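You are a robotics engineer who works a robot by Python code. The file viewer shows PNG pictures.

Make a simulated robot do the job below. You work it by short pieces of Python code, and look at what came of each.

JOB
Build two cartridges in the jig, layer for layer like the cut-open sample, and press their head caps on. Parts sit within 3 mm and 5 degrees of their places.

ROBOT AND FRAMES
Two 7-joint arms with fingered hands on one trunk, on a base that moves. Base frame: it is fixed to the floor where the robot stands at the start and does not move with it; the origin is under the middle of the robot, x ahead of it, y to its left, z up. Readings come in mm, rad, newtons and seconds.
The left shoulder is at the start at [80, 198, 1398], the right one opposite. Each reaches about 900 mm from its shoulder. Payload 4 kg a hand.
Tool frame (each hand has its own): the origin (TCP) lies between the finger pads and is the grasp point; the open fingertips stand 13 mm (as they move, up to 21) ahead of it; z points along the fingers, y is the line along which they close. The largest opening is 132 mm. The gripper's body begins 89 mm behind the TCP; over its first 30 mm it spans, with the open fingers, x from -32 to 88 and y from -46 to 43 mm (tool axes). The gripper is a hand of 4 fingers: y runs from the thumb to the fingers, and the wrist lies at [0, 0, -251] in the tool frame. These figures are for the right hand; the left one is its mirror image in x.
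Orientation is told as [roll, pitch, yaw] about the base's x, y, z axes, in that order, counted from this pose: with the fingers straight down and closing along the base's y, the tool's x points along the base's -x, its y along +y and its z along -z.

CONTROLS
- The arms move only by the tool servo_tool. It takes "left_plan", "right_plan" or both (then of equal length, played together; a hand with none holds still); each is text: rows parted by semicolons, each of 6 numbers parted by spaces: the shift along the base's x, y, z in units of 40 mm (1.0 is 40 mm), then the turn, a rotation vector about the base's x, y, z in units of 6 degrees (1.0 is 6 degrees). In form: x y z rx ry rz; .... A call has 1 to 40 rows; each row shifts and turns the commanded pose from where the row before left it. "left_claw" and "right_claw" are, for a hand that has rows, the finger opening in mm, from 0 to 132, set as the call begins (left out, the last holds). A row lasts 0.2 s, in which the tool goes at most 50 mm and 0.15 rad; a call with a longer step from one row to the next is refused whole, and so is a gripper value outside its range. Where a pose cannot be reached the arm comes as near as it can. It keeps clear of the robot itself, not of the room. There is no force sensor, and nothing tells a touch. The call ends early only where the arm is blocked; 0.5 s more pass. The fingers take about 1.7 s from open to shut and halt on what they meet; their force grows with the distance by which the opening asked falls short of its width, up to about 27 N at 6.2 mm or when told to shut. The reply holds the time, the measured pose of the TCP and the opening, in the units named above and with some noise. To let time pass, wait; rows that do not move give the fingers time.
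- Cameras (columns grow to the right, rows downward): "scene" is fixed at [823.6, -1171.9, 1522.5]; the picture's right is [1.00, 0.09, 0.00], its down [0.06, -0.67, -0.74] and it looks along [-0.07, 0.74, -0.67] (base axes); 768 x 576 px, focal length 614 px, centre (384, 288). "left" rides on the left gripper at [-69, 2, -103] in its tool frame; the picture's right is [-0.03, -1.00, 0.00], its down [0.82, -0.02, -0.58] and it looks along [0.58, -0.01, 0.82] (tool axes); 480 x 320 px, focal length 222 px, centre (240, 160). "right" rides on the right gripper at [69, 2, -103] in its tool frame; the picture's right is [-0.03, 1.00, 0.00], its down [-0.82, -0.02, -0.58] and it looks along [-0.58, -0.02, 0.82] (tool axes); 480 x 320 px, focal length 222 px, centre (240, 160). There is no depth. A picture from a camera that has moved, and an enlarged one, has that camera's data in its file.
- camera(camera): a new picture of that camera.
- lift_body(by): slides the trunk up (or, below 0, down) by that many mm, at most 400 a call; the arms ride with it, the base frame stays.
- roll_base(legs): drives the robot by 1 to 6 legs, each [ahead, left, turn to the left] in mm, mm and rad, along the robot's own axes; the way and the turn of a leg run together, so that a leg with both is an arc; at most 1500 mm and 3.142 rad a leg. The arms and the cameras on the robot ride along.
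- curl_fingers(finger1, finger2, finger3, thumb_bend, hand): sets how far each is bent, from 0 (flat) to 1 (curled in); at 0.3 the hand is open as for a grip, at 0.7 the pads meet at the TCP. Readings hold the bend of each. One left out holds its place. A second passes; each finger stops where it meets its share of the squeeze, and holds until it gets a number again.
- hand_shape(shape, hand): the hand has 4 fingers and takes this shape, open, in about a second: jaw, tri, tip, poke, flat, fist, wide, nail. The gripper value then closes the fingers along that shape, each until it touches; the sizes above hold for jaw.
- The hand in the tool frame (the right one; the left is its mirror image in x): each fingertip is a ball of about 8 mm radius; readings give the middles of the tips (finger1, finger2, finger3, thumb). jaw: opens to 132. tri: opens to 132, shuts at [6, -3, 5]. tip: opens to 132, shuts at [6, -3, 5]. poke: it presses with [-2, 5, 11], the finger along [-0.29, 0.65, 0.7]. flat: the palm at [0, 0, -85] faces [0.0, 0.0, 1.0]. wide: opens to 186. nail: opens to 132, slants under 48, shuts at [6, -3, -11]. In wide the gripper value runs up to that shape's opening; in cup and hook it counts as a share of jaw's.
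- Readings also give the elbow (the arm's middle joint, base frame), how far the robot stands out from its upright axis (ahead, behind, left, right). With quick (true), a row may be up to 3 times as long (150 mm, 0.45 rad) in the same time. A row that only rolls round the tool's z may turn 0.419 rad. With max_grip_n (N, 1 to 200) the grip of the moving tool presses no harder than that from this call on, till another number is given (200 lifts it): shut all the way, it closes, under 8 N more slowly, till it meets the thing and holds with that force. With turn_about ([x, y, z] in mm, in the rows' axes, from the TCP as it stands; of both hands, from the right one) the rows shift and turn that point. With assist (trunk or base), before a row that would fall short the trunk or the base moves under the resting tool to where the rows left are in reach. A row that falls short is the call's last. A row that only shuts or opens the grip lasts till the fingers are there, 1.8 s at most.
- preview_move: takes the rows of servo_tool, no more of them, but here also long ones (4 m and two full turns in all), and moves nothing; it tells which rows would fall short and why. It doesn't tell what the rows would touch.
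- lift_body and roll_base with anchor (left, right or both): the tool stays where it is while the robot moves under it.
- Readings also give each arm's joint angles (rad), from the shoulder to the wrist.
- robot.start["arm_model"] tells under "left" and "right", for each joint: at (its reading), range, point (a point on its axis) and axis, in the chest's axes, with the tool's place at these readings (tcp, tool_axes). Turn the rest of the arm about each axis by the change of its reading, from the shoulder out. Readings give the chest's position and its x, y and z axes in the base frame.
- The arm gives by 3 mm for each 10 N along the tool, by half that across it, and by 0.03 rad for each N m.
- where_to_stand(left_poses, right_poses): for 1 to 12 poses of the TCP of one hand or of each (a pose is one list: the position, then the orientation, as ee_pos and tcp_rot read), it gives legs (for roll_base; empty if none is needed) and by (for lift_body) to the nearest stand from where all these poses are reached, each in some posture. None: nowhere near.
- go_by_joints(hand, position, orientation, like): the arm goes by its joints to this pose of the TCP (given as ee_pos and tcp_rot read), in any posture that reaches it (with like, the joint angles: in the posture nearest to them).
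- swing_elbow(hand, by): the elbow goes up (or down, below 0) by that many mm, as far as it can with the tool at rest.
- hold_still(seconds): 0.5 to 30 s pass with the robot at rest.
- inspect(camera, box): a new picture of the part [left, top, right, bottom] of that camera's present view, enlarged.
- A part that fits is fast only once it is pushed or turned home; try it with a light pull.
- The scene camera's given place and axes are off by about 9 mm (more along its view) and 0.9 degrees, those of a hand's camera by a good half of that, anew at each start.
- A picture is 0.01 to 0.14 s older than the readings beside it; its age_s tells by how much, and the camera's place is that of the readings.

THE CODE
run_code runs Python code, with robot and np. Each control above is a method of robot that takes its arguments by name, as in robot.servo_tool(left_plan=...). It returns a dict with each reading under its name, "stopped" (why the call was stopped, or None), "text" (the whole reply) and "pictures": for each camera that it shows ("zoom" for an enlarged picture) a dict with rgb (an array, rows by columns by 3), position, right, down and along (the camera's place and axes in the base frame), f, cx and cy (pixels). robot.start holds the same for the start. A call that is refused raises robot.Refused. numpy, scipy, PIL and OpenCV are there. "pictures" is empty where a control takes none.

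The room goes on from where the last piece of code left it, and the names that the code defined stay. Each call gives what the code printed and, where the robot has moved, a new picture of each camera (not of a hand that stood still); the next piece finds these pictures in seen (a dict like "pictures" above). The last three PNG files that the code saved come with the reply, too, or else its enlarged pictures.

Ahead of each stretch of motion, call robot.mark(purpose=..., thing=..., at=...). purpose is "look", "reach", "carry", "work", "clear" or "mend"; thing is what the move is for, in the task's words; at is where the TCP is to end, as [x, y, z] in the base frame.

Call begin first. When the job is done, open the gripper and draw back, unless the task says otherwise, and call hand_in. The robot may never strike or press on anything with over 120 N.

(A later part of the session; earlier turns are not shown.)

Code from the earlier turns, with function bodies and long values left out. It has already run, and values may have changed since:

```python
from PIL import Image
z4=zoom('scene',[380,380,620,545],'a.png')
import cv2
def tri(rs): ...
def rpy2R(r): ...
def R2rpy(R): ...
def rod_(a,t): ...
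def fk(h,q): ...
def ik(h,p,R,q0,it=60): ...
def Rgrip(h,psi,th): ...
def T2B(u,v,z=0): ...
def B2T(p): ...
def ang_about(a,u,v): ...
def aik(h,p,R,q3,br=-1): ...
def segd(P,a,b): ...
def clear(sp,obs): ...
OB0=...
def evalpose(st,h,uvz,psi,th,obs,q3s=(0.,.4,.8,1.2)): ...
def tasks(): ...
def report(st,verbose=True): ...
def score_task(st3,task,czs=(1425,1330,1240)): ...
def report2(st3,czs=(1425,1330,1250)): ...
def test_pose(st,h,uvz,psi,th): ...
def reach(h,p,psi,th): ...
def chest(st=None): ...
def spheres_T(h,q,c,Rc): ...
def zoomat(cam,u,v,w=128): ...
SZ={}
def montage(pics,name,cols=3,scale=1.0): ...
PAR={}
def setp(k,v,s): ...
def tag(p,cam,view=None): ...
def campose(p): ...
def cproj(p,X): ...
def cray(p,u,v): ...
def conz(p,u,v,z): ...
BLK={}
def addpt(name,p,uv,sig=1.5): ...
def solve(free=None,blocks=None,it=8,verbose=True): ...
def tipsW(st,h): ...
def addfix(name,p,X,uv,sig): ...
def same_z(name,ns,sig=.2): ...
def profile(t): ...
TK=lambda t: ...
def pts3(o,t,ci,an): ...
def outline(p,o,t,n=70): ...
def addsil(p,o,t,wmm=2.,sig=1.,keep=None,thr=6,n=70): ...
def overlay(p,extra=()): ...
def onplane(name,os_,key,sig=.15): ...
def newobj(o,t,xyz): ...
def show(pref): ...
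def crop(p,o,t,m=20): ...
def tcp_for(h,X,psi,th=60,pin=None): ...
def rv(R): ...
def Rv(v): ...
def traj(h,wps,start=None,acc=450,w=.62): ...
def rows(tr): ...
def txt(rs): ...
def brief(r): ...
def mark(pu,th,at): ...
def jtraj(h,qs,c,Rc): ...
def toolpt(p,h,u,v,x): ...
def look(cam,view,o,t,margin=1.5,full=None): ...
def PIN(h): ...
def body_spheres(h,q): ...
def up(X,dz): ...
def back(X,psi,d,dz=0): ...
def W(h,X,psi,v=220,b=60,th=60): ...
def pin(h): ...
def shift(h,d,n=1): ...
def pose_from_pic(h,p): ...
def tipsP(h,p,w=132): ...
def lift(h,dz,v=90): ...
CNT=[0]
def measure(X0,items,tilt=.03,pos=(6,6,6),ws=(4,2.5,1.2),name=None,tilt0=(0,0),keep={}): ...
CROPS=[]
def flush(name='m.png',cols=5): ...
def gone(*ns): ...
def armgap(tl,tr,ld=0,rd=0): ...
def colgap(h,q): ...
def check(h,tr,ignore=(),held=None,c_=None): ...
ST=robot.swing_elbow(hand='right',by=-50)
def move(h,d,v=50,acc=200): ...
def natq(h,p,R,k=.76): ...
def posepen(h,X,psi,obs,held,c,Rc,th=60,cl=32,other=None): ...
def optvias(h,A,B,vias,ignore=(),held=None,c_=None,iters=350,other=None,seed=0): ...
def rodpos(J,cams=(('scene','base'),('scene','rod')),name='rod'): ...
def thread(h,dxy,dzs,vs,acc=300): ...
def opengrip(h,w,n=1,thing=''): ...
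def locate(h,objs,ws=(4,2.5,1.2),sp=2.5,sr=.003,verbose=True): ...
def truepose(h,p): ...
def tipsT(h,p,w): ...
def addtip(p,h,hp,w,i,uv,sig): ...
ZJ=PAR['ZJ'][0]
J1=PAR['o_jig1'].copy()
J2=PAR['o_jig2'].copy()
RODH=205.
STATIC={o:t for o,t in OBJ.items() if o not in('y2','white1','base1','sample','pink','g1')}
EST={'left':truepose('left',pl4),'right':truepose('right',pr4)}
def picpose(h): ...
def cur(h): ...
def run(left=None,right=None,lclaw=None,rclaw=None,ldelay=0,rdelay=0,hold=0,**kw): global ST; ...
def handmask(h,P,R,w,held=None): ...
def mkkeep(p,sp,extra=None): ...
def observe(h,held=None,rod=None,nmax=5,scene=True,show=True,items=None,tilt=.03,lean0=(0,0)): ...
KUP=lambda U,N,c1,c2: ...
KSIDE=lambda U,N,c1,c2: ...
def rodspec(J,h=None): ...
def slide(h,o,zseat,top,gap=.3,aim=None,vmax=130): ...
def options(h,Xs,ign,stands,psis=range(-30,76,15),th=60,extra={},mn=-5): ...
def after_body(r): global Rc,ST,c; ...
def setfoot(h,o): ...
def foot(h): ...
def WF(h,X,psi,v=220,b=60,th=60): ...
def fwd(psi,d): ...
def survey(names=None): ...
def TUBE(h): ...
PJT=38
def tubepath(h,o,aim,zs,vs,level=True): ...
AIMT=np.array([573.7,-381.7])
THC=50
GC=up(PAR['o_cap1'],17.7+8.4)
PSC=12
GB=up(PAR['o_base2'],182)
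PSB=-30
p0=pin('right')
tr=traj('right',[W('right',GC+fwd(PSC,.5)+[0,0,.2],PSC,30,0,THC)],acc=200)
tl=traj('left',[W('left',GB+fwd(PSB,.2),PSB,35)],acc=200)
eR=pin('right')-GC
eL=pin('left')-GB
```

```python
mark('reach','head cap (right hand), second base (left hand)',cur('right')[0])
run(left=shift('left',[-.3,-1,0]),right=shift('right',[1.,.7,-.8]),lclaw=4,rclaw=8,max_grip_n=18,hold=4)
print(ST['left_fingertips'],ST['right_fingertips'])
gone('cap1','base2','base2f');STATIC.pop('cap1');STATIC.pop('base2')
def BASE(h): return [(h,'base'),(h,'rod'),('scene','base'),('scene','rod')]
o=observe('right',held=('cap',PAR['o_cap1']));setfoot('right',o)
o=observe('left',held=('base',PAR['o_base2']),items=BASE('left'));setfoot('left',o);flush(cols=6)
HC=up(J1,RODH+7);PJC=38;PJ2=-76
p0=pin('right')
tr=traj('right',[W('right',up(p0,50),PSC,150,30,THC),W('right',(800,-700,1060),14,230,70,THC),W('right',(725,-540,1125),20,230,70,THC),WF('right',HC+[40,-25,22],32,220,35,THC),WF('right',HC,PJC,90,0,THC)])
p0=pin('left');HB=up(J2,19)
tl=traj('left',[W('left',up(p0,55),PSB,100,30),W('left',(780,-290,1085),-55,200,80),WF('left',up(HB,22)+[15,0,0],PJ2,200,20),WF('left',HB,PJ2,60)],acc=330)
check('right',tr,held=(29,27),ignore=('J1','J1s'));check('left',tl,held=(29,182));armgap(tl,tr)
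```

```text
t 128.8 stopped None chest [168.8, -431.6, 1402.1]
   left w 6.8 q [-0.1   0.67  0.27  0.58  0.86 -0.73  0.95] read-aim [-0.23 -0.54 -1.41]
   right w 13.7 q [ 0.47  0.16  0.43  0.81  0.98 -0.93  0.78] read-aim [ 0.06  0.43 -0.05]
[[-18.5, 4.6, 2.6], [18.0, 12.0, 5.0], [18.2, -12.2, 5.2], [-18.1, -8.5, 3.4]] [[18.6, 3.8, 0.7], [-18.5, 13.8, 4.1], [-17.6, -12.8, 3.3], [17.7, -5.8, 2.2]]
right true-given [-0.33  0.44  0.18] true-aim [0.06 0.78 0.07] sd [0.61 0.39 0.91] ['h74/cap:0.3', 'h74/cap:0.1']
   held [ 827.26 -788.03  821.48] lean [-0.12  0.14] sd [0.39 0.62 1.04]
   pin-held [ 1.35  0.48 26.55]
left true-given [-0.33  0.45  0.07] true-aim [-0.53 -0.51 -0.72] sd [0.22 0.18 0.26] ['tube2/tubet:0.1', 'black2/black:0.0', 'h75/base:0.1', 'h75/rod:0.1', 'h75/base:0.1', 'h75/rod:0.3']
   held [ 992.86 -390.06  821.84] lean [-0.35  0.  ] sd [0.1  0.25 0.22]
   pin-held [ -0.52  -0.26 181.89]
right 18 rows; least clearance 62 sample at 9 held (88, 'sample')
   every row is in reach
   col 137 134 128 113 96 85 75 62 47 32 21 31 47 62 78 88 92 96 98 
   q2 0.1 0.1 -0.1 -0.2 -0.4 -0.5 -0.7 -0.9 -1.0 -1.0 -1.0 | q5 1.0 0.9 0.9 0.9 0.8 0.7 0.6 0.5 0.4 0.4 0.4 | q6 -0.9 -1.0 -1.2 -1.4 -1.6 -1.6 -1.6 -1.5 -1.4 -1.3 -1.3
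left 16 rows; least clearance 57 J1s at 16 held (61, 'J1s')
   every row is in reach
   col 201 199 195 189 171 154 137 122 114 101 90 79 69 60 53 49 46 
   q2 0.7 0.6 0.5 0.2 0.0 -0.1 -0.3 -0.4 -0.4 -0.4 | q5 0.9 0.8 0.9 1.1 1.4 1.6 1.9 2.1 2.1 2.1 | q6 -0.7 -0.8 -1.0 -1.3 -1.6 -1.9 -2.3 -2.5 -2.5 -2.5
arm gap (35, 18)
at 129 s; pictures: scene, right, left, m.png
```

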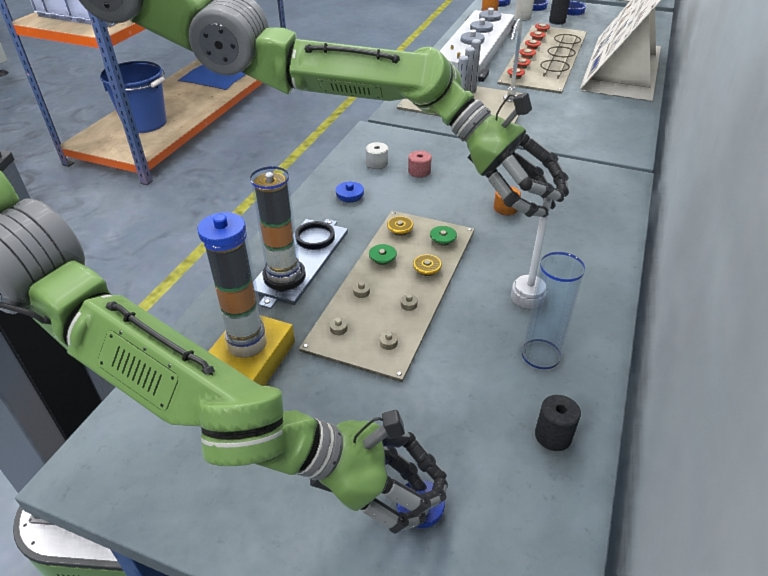

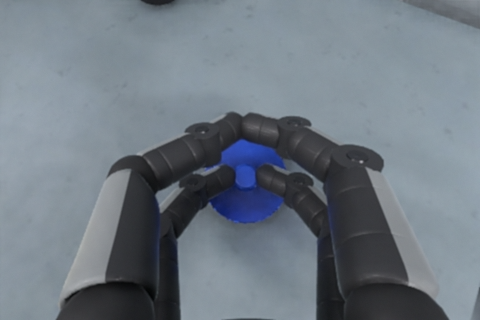

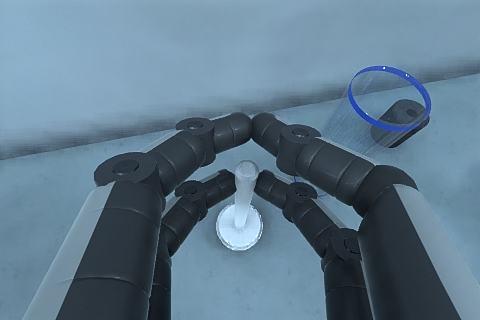

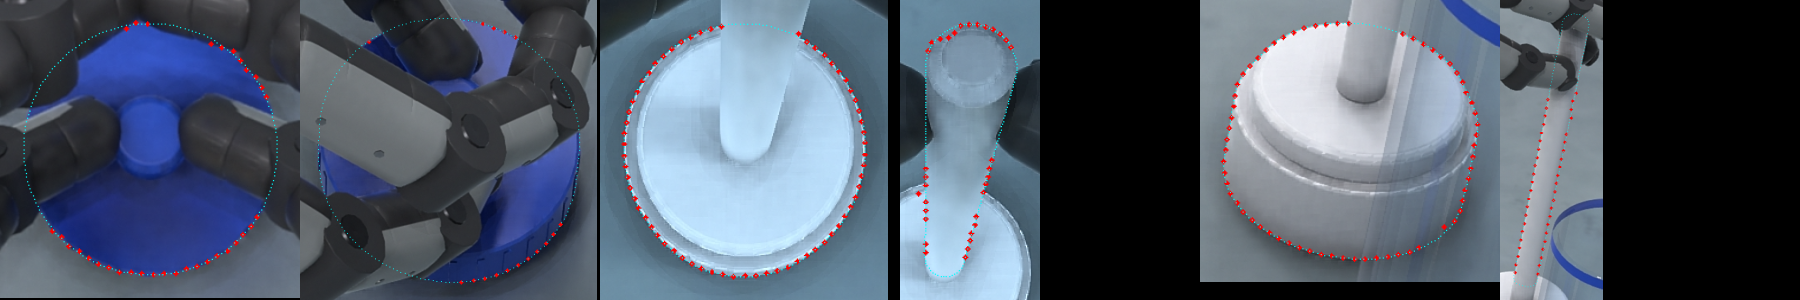

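```python
PJ2=-70
tl=traj('left',[W('left',up(p0,55),PSB,100,30),W('left',(780,-290,1085),-52,200,80),WF('left',up(HB,22)+[15,0,0],PJ2,200,20),WF('left',HB,PJ2,60)],acc=330)
check('left',tl,held=(29,182));armgap(tl,tr)
mark('carry','head cap to the first tube (right hand), second base to its ring (left hand)',tr[-1][0]);run(left=tl,right=tr)
oL=observe('left',held=('base',foot('left')),items=BASE('left'));print('base - ring',oL['held'][:3]-J2)
o=observe('right',held=('cap',foot('right')));flush(cols=6)
XT=measure([*AIMT,ZJ+22],[('scene','tubet'),('scene','tubeb')],tilt=.005,pos=(1,1,.3),ws=(2.5,1.5,1),name='tube',keep={('scene','tubet'):lambda U,N,c1,c2:N[:,1]>-.2,('scene','tubeb'):lambda U,N,c1,c2:N[:,1]>-.2})
TT=XT[:3]+[XT[3]*178.5,XT[4]*178.5,178.5];print('tube top',TT,'cap - top',o['held'][:3]-TT);flush('b.png')
Image.fromarray(zoomat('scene',272,175)['rgb']).save('a.png')
```

```text
left 16 rows; least clearance 54 J1s at 16 held (61, 'J1s')
   every row is in reach
   col 201 199 195 189 171 152 134 118 105 93 80 68 56 45 38 34 31 
   q2 0.7 0.6 0.4 0.2 -0.0 -0.2 -0.4 -0.5 -0.5 -0.5 | q5 0.9 0.8 0.9 1.1 1.3 1.6 1.8 2.0 2.0 2.0 | q6 -0.7 -0.8 -1.0 -1.3 -1.6 -1.9 -2.1 -2.4 -2.3 -2.3
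arm gap (32, 18)
t 133.8 stopped None chest [166.0, -431.2, 1401.7]
   left w 4.1 q [ 0.51 -0.49  0.97  1.38  1.99 -2.36  1.06] read-aim [-1.34 -0.62 -0.65]
   right w 13.6 q [-0.63 -0.8   0.97  1.93  0.43 -1.46  1.98] read-aim [ 0.67  0.45 -0.62]
left true-given [ 0.05 -1.35  0.43] true-aim [-0.59 -0.88  0.03] sd [0.26 0.49 0.32] ['tube2/tubeb:0.1', 'jig2/ring:0.0', 'h76/base:0.1', 'h76/rod:0.1', 'h76/base:0.2', 'h76/rod:0.1']
   held [ 606.66 -269.15  849.84] lean [0.23 0.17] sd [0.1  0.18 0.19]
   pin-held [  0.62   1.39 182.85]
base - ring [-1.46 -2.19 18.03]
right true-given [ 0.34 -0.43 -0.3 ] true-aim [ 0.95  0.17 -0.49] sd [0.34 0.32 0.34] ['y3/disc:0.1', 'y4/disc:0.1', 'cap2/cap:0.9', 'g4/disc:0.1', 'tube2/tubeb:0.1', 'h77/cap:0.6', 'h77/cap:0.5']
   held [ 575.1  -381.07 1042.52] lean [-0.03 -3.35] sd [0.26 0.37 0.28]
   pin-held [ 0.78  0.35 27.39]
tube [ 573.27 -381.42  853.88] lean deg [-0.03  0.02] sd [0.2  0.36 0.28] [0.07 0.09] res [0.08, 0.25]
tube top [ 573.16 -381.36 1032.38] cap - top [ 1.94  0.29 10.15]
at 134 s; pictures: scene, right, left, m.png, b.png, a.png
```

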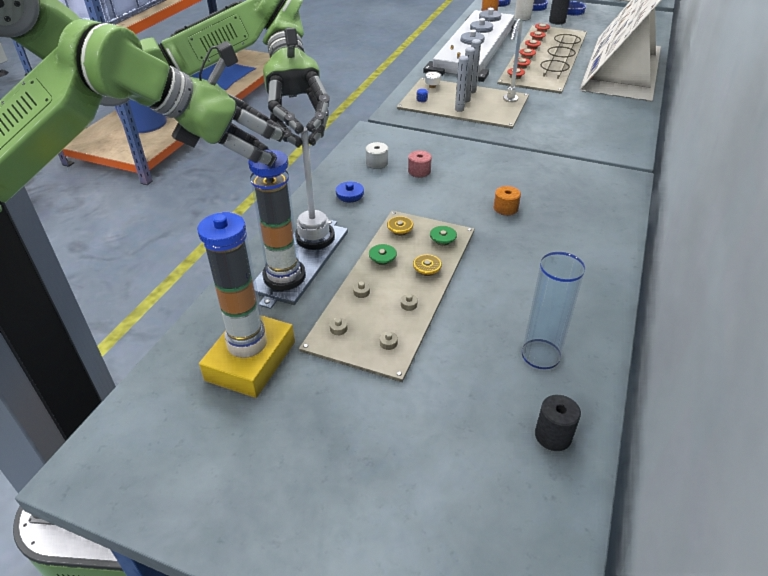

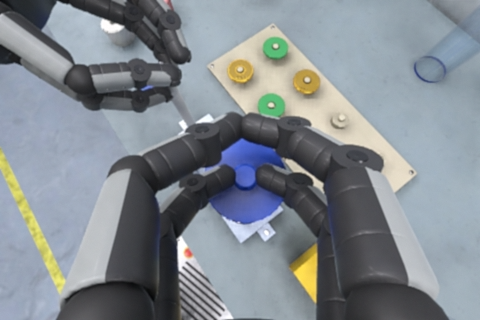

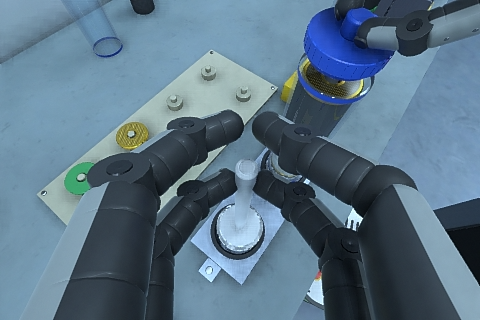

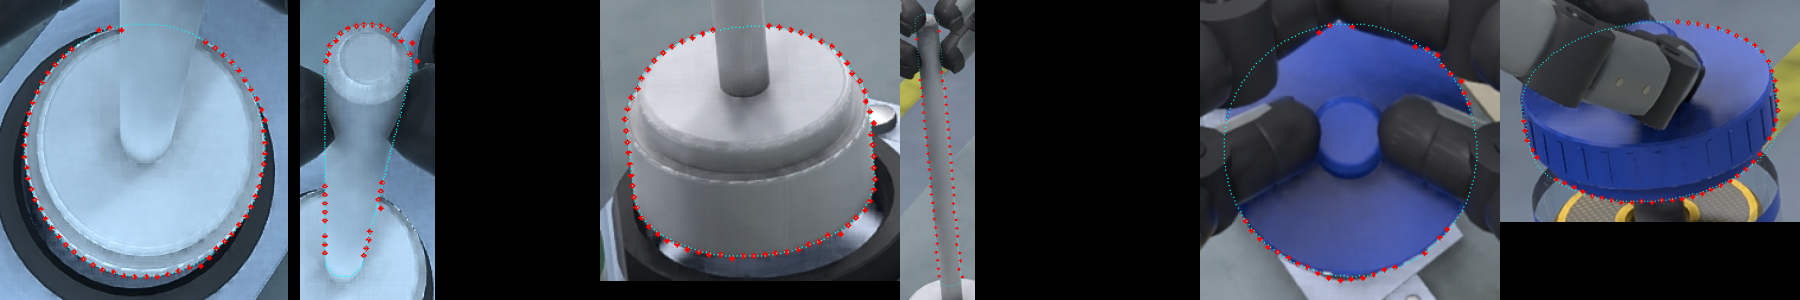

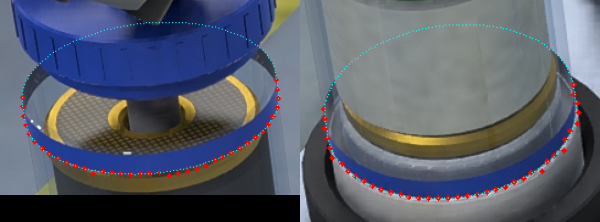

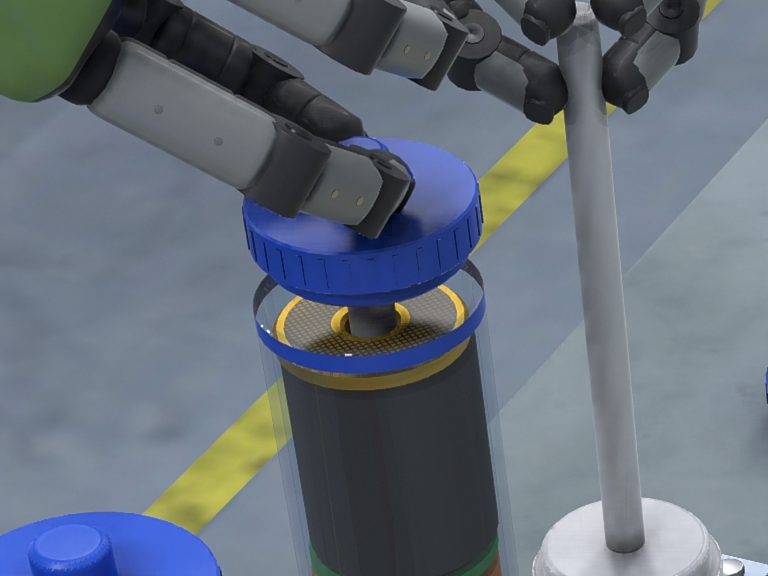

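```python
VL='x%d'%76;VR='x%d'%77
_profile=profile
setp('t_capf',[29.04,5.7,17.7,.8,26],[.1,.3,.3,.3,1]);
def profile(t):
    if t=='capf': r,a,b,c,rp=PAR['t_capf'];return [(rp-1.2,0),(rp,1.2),(r-c,a),(r,a+c),(r,b-c),(r-c,b)]
    return _profile(t)
def capfit(X0,views,lean0=(0,0),ws=(3,2,1.2,.8),free_t=False):
    CNT[0]+=1;o='c%d'%CNT[0];setp('o_'+o,[*X0[:3],*lean0],[4,4,4,.1,.1]);L=[]
    sp=np.vstack([handmask(h,*cur(h),ST[h+'_width']) for h in EST]);sp[:,3]*=.9
    for cam,v in views:
        full=tag(robot.camera(camera=cam)['pictures'][cam],cam,v);L.append(look(cam,v,o,'capf',full=full))
    for w in ws:
        ks=[addsil(p,o,'capf',w,keep=mkkeep(p,sp),n=110) for p in L];s=solve(free={'o_'+o}|({'t_capf'} if free_t else set()),blocks=[k for k in ks if k in BLK],it=4)
    X=PAR['o_'+o].copy();print('cap',X[:3],'lean',np.degrees(X[3:]),'sd',s['o_'+o][:3],np.degrees(s['o_'+o][3:]),[round(float(np.median(np.abs(BLK[k][1]()))),2) for k in ks if k in BLK],PAR['t_capf'])
    for k in ks: BLK.pop(k,None)
    CROPS.extend(overlay(p) if p['cam']!='scene' else cv2.resize(overlay(p)[128:448,144:624],(480,320)) for p in L);return X
XC=capfit(o['held'],[('scene',None),('left',VL),('right',VR)],free_t=True);flush()
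```

```text
cap [ 574.95 -381.57 1043.87] lean [0.07 0.56] sd [0.11 0.1  0.2 ] [0.39 0.24] [0.16, 0.16, 0.47] [29.1   5.75 17.72  0.87 25.61]
at 134 s; pictures: m.png
```

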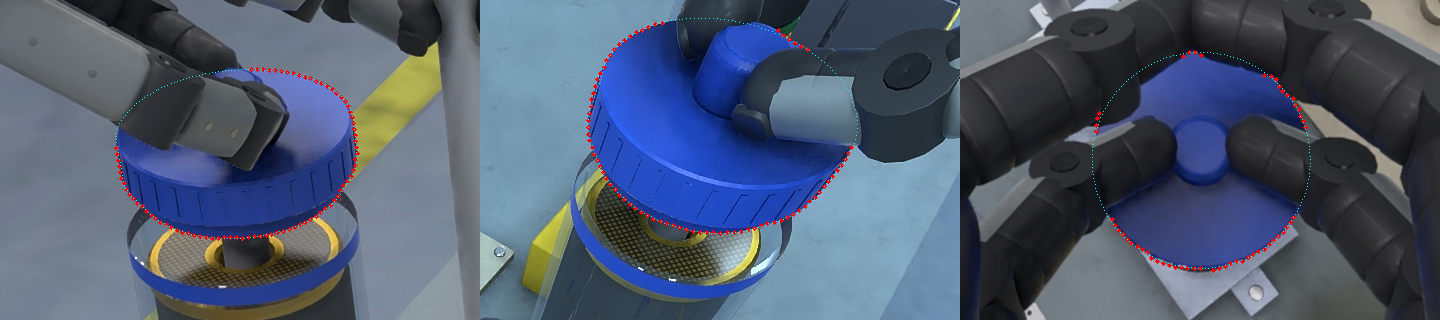

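```python
o['held']=XC;setfoot('right',o);setfoot('left',oL)
AC=np.array([573.5,-381.6]);ZC=TT[2]-5.75
tr=tubepath('right',o,AC,[1040,ZC+.3],[20,14],level=False)
tl=tubepath('left',oL,J2[:2],[oL['held'][2]-2,ZJ-.6],[15,28],level=False)
mark('carry','head cap into the tube (right hand), second base into its ring (left hand)',tr[-1][0]);run(left=tl,right=tr)
oL=observe('left',held=('base',foot('left')),items=[('left','rod'),('scene','rod'),('left','base')],show=False);VL='x%d'%CNT[0];print('base - ring',oL['held'][:3]-J2)
observe('right',show=False);VR='x%d'%CNT[0];print('expected cap foot',foot('right'),'seat',ZC)
montage([zoomat('scene',272,175),zoomat('scene',314,225)],'a.png',2);montage([zoomat('left',345,55,110),zoomat('right',246,180,140)],'b.png',2,1.5)
```

```text
t 136.0 stopped None chest [166.0, -431.7, 1403.1]
   left w 4.1 q [ 0.51 -0.46  0.92  1.36  1.96 -2.33  1.  ] read-aim [-0.23  0.73  0.51]
   right w 13.6 q [-0.63 -0.8   0.93  1.93  0.4  -1.4   1.95] read-aim [-0.94 -1.18  0.78]
left true-given [ 0.58 -0.93 -0.05] true-aim [0.37 0.16 0.93] sd [0.27 0.28 0.28] ['jig2/ring:0.1', 'tube2/tubeb:0.0', 'y3/disc:0.1', 'h80/rod:0.2', 'h80/rod:0.2', 'h80/base:0.2']
   held [ 608.8  -266.82  832.59] lean [0.09 0.26] sd [0.15 0.2  0.88]
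   pin-held [  0.32   1.43 182.42]
base - ring [0.67 0.13 0.77]
right true-given [ 0.14 -0.15 -0.14] true-aim [-0.53 -1.05  1.05] sd [0.33 0.45 0.35] ['y3/disc:0.1', 'y4/disc:0.1', 'cap2/cap:0.9', 'g4/disc:0.1', 'tube2/tubeb:0.0']
expected cap foot [ 573.05 -382.58 1027.95] seat 1026.6251710876297
at 136 s; pictures: scene, right, left, a.png, b.png
```

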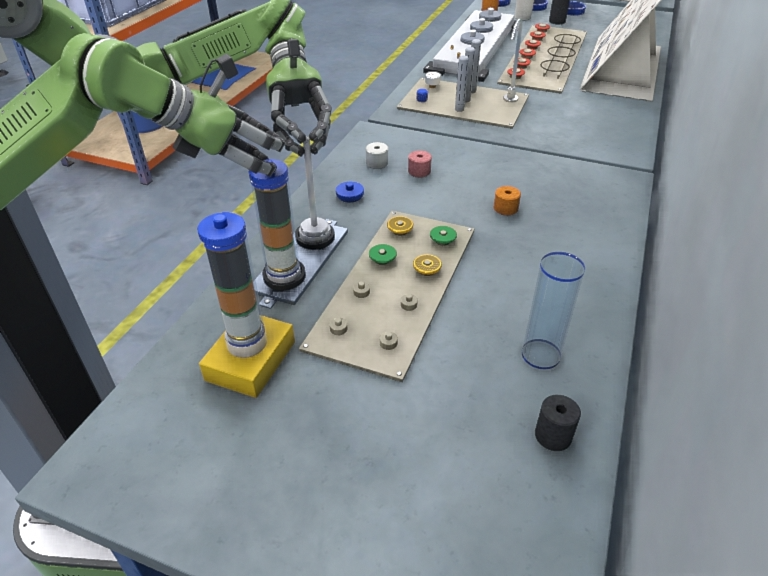

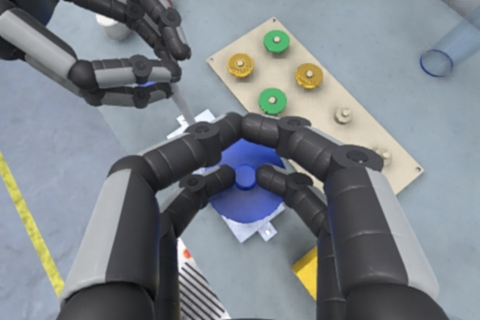

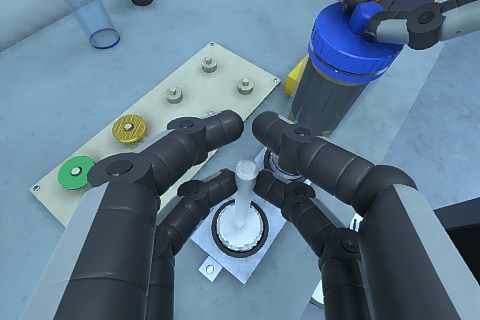

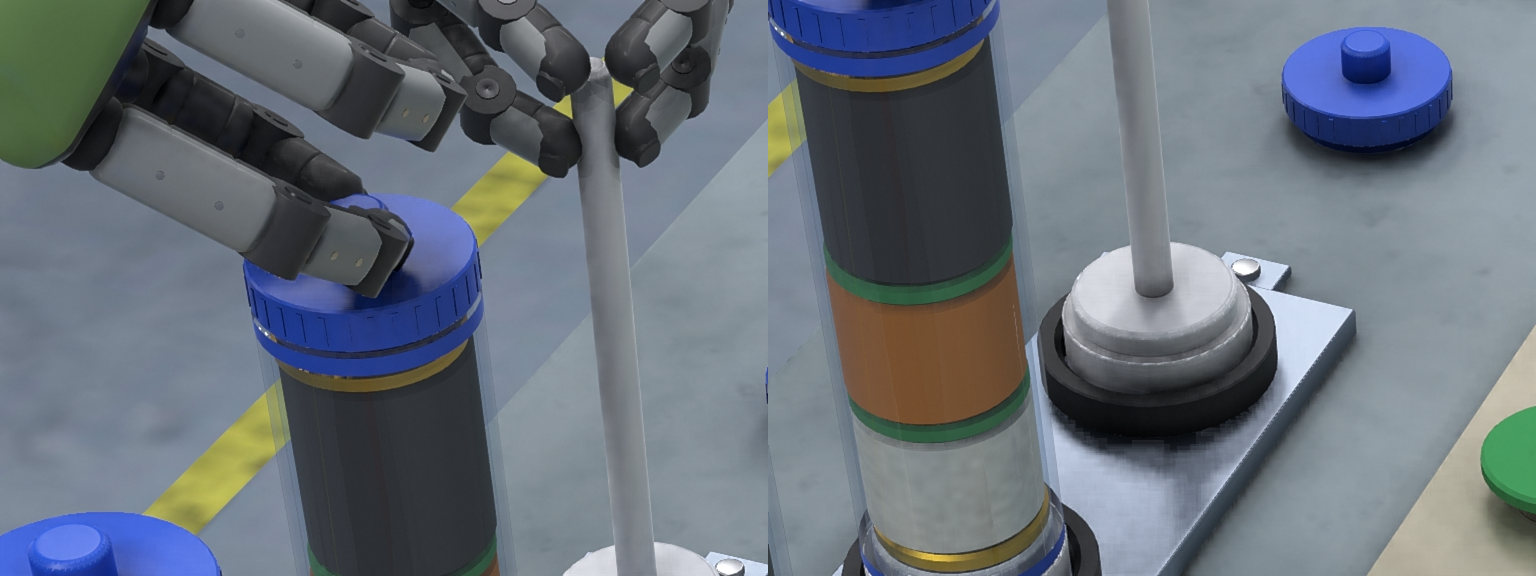

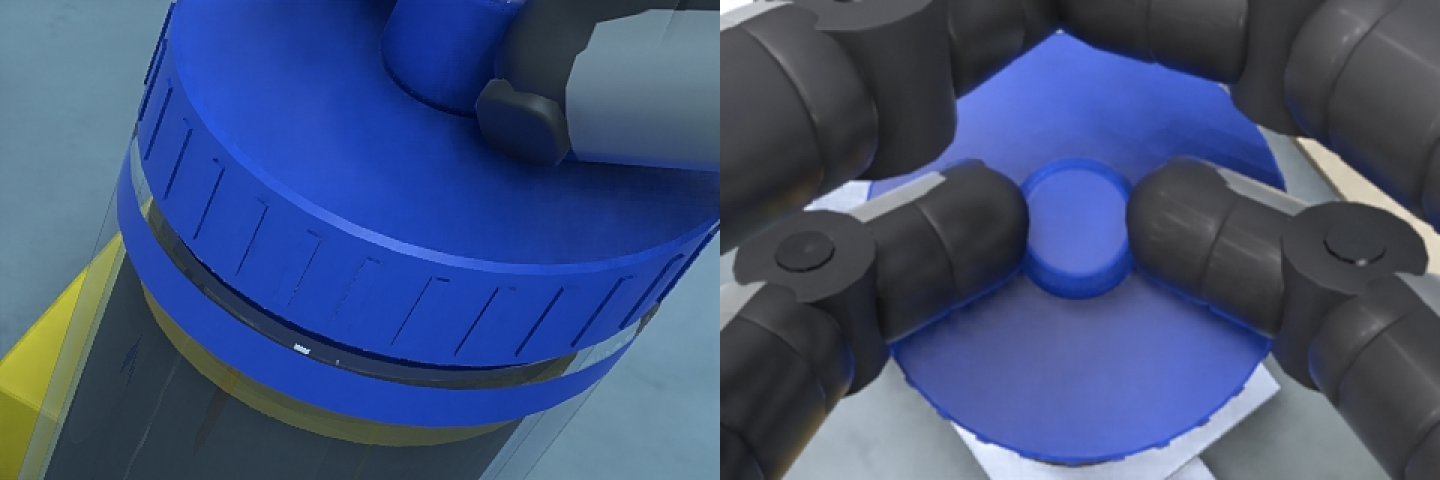

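```python
def capz(X0,cams=(('scene',None),),tilt=.004):
    CNT[0]+=1;o='c%d'%CNT[0];setp('o_'+o,[*X0[:3],0,0],[1.5,.6,4,tilt,tilt]);L=[]
    sp=np.vstack([handmask(h,*cur(h),ST[h+'_width']) for h in EST]);sp[:,3]*=.9
    for cam,v in cams: L.append(look(cam,v,o,'cap',full=tag(robot.camera(camera=cam)['pictures'][cam],cam,v)))
    for w in(2,1.2,.7):
        ks=[addsil(p,o,'cap',w,keep=mkkeep(p,sp,lambda U,N,c1,c2:N[:,1]<.25),n=110) for p in L];s=solve(free={'o_'+o},blocks=[k for k in ks if k in BLK],it=4)
    for k in ks: BLK.pop(k,None)
    X=PAR['o_'+o].copy();print('cap',X[:3],'lean',np.degrees(X[3:]),'sd',s['o_'+o][:3]);return X
capz([*AC,ZC+1],[('scene',None),('left',VL)])
SAMP=zoomat('scene',223,235)
P_before=cur('right')[0].copy()
tr=move('right',fwd(PJC,1.2)+[0,.5,-8],12)
mark('work','head cap, pressed home',tr[-1][0]);run(right=tr,hold=2)
observe('right',show=False);print('hand went',cur('right')[0]-P_before,ST['right_fingertips'])
capz([*AC,ZC],[('scene',None),('left',VL)])
montage([zoomat('scene',272,175),SAMP],'a.png',2);montage([zoomat('left',345,55,110),zoomat('right',246,180,140)],'b.png',2,1.5)
```

```text
cap [ 573.24 -382.83 1028.51] lean [0.02 0.05] sd [0.11 0.18 0.12]
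t 137.3 stopped None chest [165.4, -431.7, 1403.2]
   right w 13.7 q [-0.64 -0.8   0.92  1.92  0.39 -1.38  1.95] read-aim [-0.34  0.07  7.44]
right true-given [-0.64  0.26 -0.26] true-aim [-0.55  0.03  7.27] sd [0.32 0.45 0.34] ['y3/disc:0.0', 'y4/disc:0.1', 'cap2/cap:0.9', 'g4/disc:0.0', 'tube2/tubeb:0.1']
hand went [ 0.39  1.27 -0.73] [[18.6, 3.8, 0.7], [-17.8, 14.7, 3.7], [-17.6, -12.8, 3.3], [17.7, -5.8, 2.2]]
cap [ 573.25 -380.79 1027.21] lean [0.07 0.07] sd [0.12 0.19 0.13]
at 137 s; pictures: scene, a.png, b.png
```

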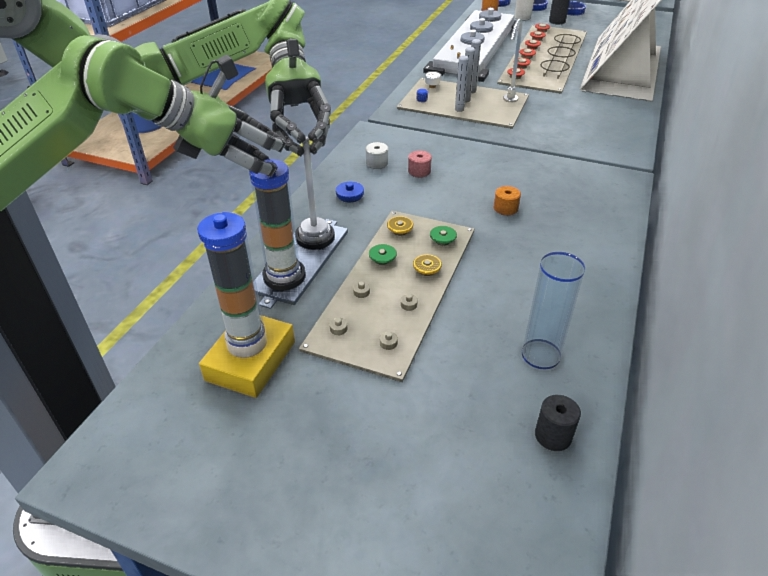

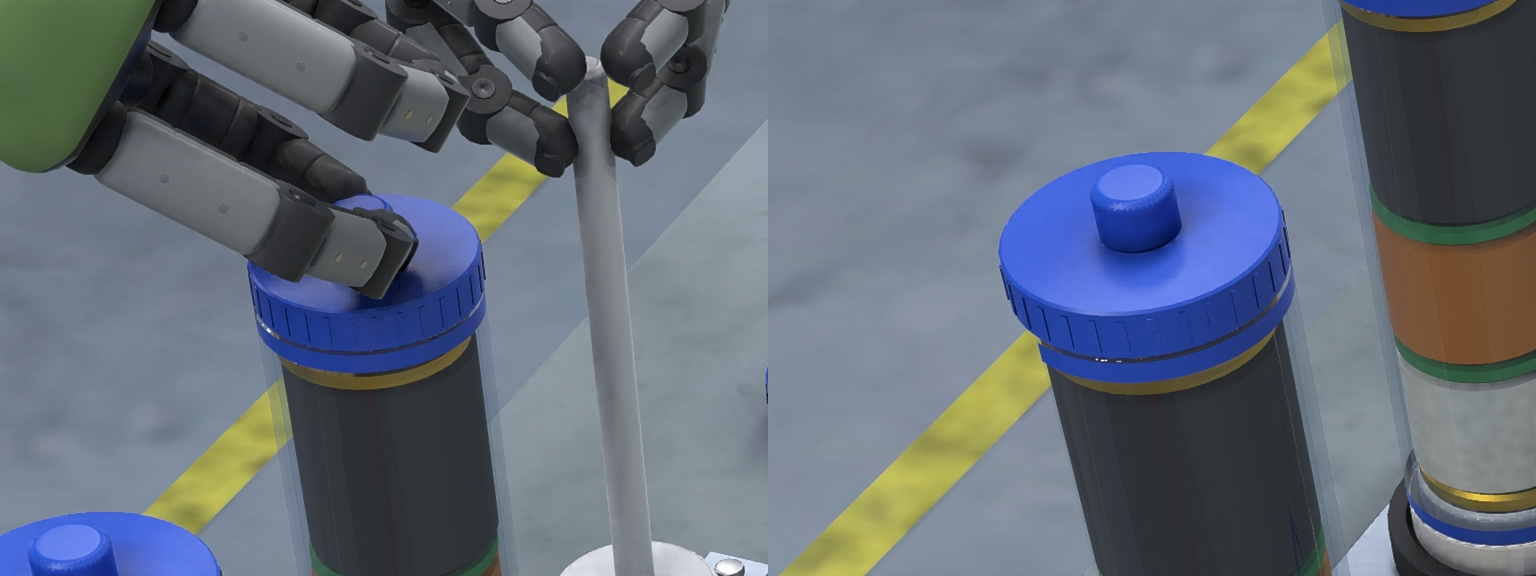

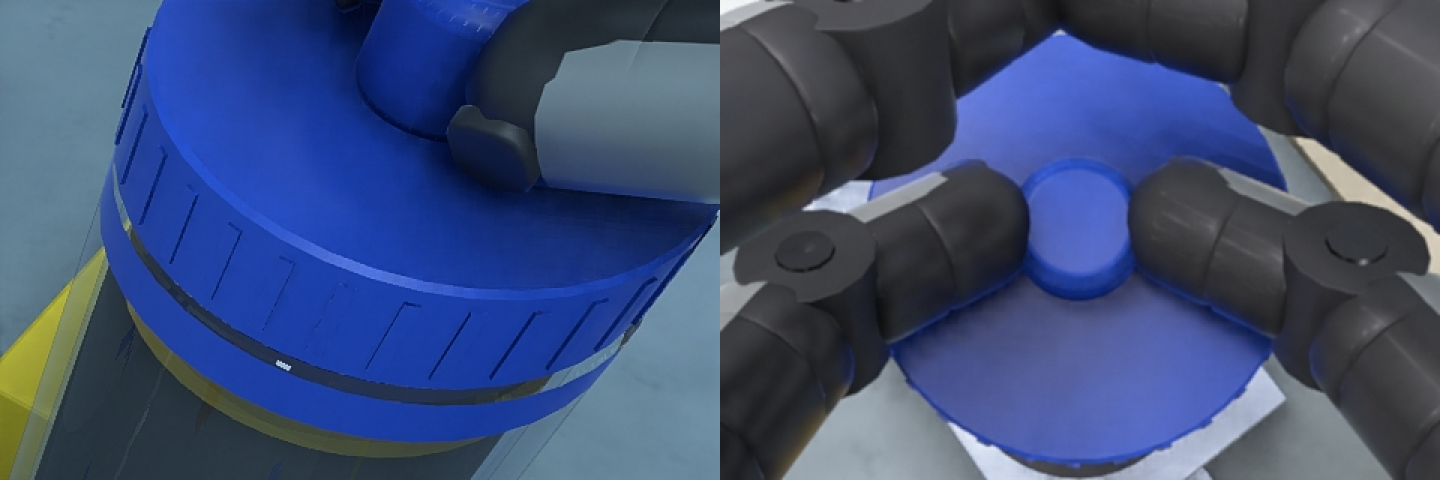

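```python
ref=[zoomat('scene',272,175),zoomat('scene',283,255)]
P_before=cur('right')[0].copy()
tr=move('right',-fwd(PJC,1.2)+[0,-.3,7.3+5],20)
mark('work','head cap, light pull',P_before+[0,0,5]);run(right=tr,hold=1)
observe('right',show=False);print('hand went',cur('right')[0]-P_before)
capz([*AC,ZC+4],[('scene',None),('left',VL)])
montage([zoomat('scene',272,175),zoomat('scene',283,255)]+ref,'a.png',2)
```

```text
t 138.6 stopped None chest [167.3, -431.3, 1401.9]
   right w 13.5 q [-0.63 -0.81  0.94  1.93  0.41 -1.4   1.96] read-aim [  0.72  -0.11 -10.9 ]
right true-given [-0.07 -0.66  0.11] true-aim [  1.11  -0.6  -10.28] sd [0.32 0.45 0.34] ['y3/disc:0.0', 'y4/disc:0.1', 'cap2/cap:0.5', 'g4/disc:0.0', 'tube2/tubeb:0.1']
hand went [ 0.16 -1.64  2.02]
cap [ 573.62 -382.61 1029.04] lean [-0.03  0.11] sd [0.12 0.2  0.14]
at 139 s; pictures: scene, a.png
```

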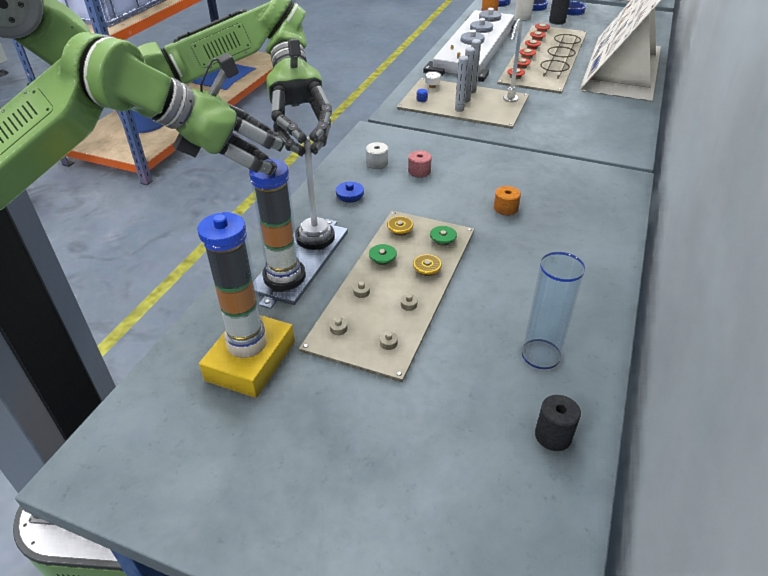

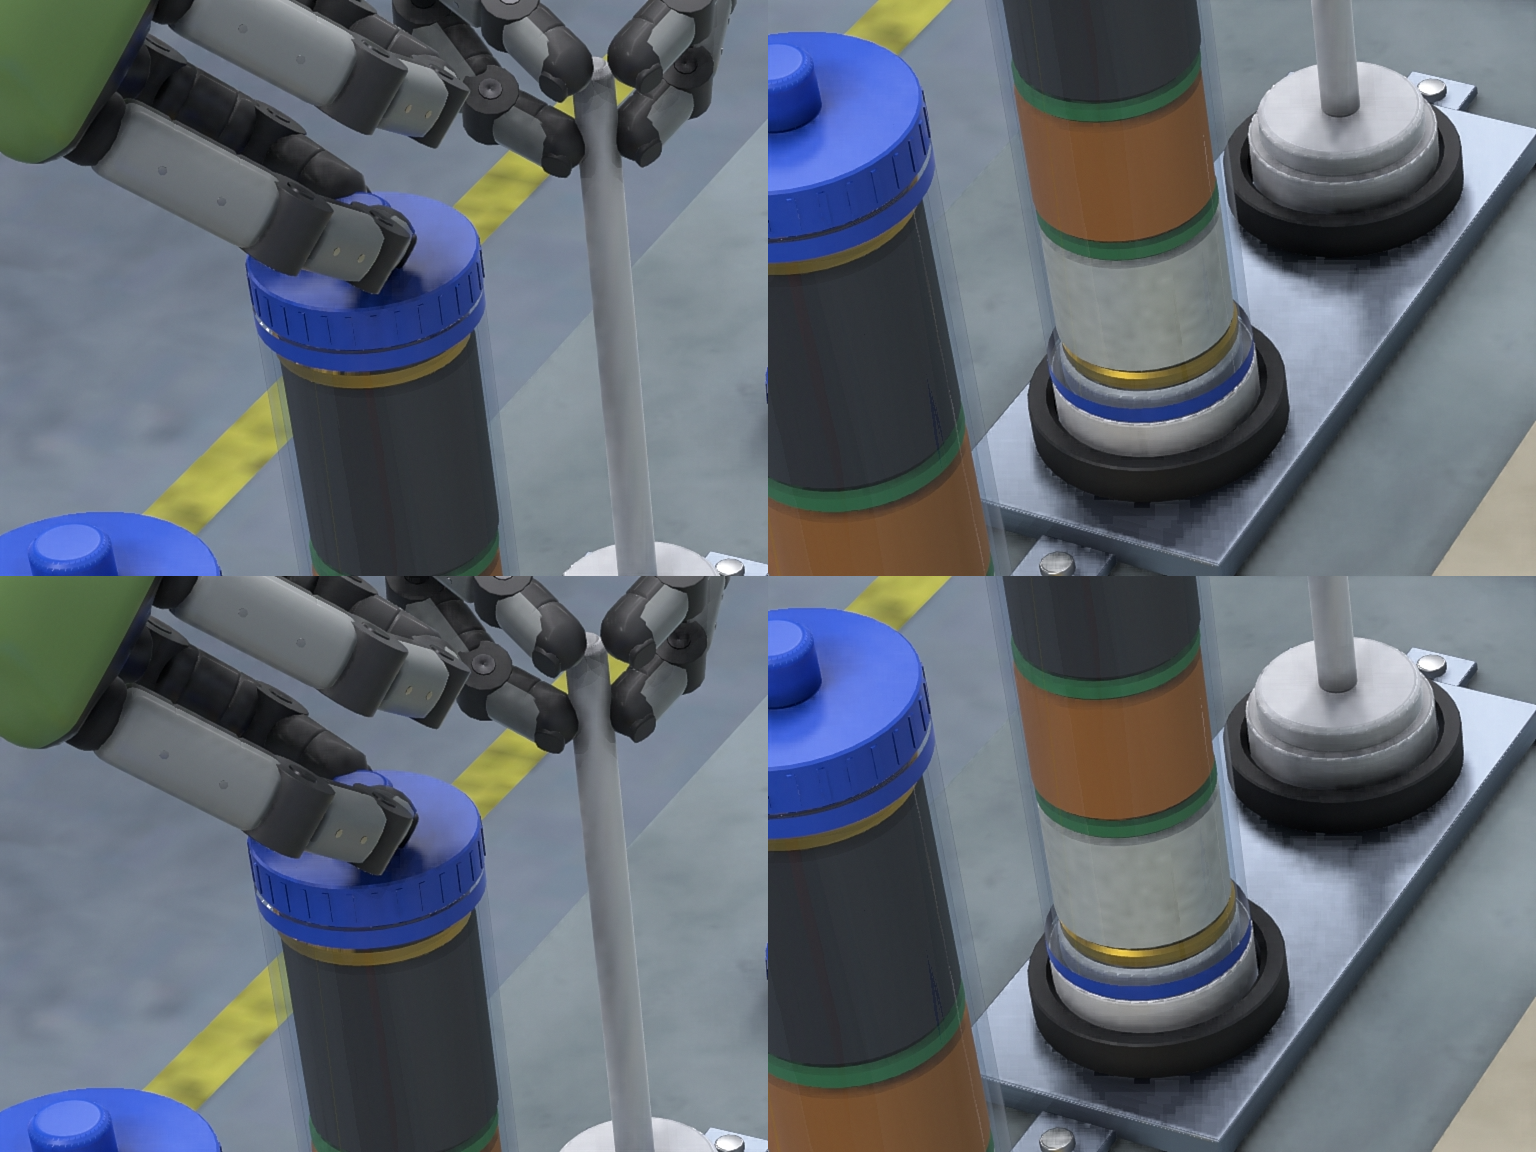

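```python
def imshift(a,b,box):
    l,t,r,bt=box;A=cv2.cvtColor(a['rgb'],cv2.COLOR_RGB2GRAY).astype(np.float32);B=cv2.cvtColor(b['rgb'],cv2.COLOR_RGB2GRAY).astype(np.float32)
    up_=lambda x:cv2.resize(x,None,fx=4,fy=4,interpolation=cv2.INTER_CUBIC)
    m=cv2.matchTemplate(up_(B[t-22:bt+22,l-12:r+12]),up_(A[t:bt,l:r]),cv2.TM_CCOEFF_NORMED);_,v,_,xy=cv2.minMaxLoc(m);return (xy[0]/4-12,xy[1]/4-22,round(v,2))
now=[zoomat('scene',272,175),zoomat('scene',283,255)]
print('px per mm of height',cproj(ref[1],up(J1,30))-cproj(ref[1],up(J1,31)))
for n,i,box in(('cap',0,(410,290,490,335)),('tube band',0,(300,352,460,392)),('green2',1,(240,70,440,130)),('green1',1,(270,205,455,270)),('base',1,(295,370,475,440)),('ring',1,(270,455,520,505))): print(n,imshift(ref[i],now[i],box))
montage([zoomat('left',345,55,110),zoomat('left',285,150,110)],'b.png',2,1.5)
```

```text
Traceback (most recent call last):
  File "code94", line 7, in <module>
    print('px per mm of height',cproj(ref[1],up(J1,30))-cproj(ref[1],up(J1,31)))
                                ~~~~~^^^^^^^^^^^^^^^^^^
  File "code18", line 15, in cproj
    o,R=campose(p);Y=(np.asarray(X,float)-o)@R
        ~~~~~~~^^^
  File "code18", line 11, in campose
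    R=np.stack([p['right'],p['down'],p['along']],1);d=PAR['cam_'+p['cam']]
                                                                 ~^^^^^^^
KeyError: 'cam'
at 139 s; pictures: 1612_zoom.png, 1613_zoom.png
```

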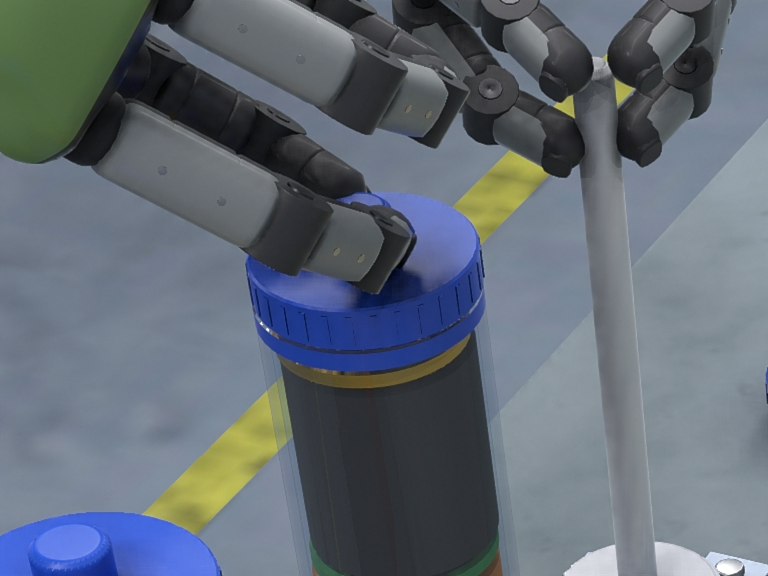

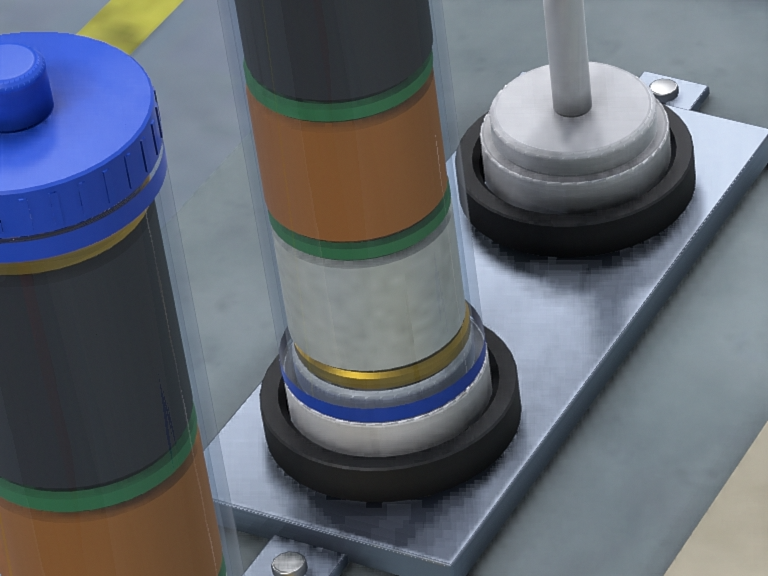

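```python
tag(ref[1],'scene')
print('px per mm of height',cproj(ref[1],up(J1,30))-cproj(ref[1],up(J1,31)))
for n,i,box in(('cap',0,(410,290,490,335)),('tube band',0,(300,352,460,392)),('green2',1,(240,70,440,130)),('green1',1,(270,205,455,270)),('base',1,(295,370,475,440)),('ring',1,(270,455,520,505))): print(n,imshift(ref[i],now[i],box))
montage([zoomat('left',345,55,110),zoomat('left',285,150,110)],'b.png',2,1.5)
```

```text
px per mm of height [0.4  2.73]
cap (-1.0, -2.0, 0.99)
tube band (-1.75, -1.25, 0.97)
green2 (0.5, -1.5, 0.99)
green1 (1.25, -1.75, 0.99)
base (2.0, -1.75, 0.98)
ring (0.0, 0.0, 1.0)
at 139 s; pictures: b.png
```

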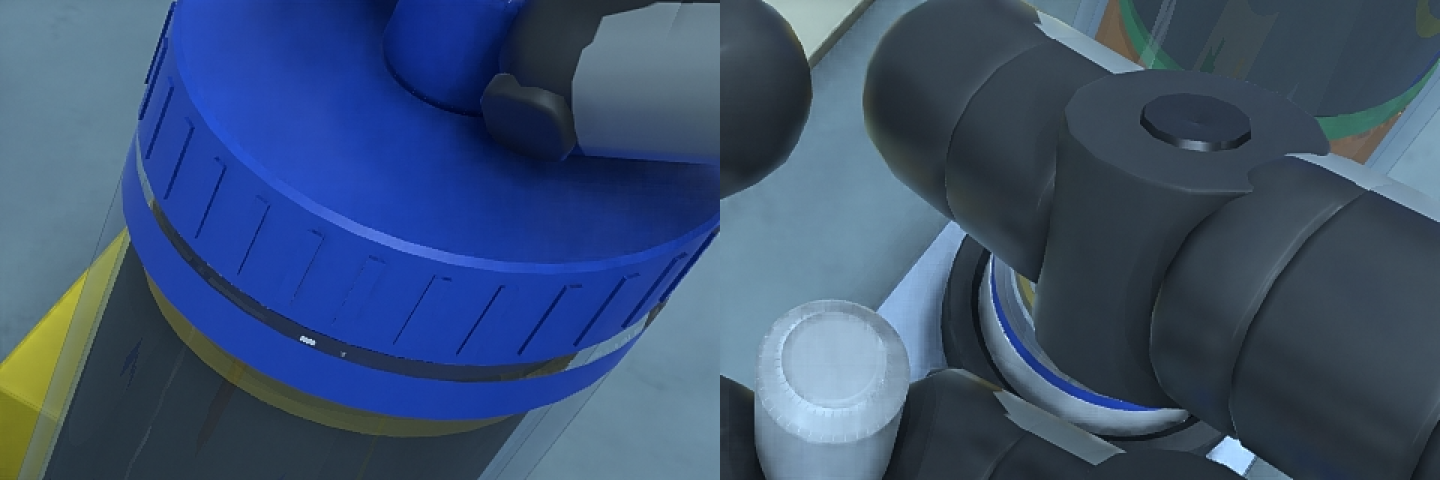

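```python
tr=move('right',[0,0,3.5],20)
mark('work','head cap, light pull',tr[-1][0]);run(right=tr,hold=1)
observe('right',show=False);print('hand went',cur('right')[0]-P_before)
now=[zoomat('scene',272,175),zoomat('scene',283,255)]
for n,i,box in(('cap',0,(410,290,490,335)),('tube band',0,(300,352,460,392)),('green2',1,(240,70,440,130)),('green1',1,(270,205,455,270)),('base',1,(295,370,475,430)),('ring',1,(270,455,520,505))): print(n,imshift(ref[i],now[i],box))
montage(now,'a.png',2)
```

```text
t 139.3 stopped None chest [167.3, -431.2, 1402.0]
   right w 13.5 q [-0.64 -0.8   0.94  1.93  0.41 -1.41  1.96] read-aim [ 0.17  0.5  -1.45]
right true-given [-0.17  0.51  1.  ] true-aim [ 0.09  0.92 -0.9 ] sd [0.33 0.45 0.35] ['y3/disc:0.1', 'y4/disc:0.1', 'cap2/cap:0.5', 'g4/disc:0.0', 'tube2/tubeb:0.1']
hand went [ 0.25 -0.72  4.62]
cap (-1.25, -14.0, 0.99)
tube band (-1.25, -13.5, 0.97)
green2 (-0.25, -12.0, 0.99)
green1 (0.5, -11.25, 0.99)
base (1.0, -10.5, 0.96)
ring (0.0, 0.0, 1.0)
at 139 s; pictures: scene, right, a.png
```

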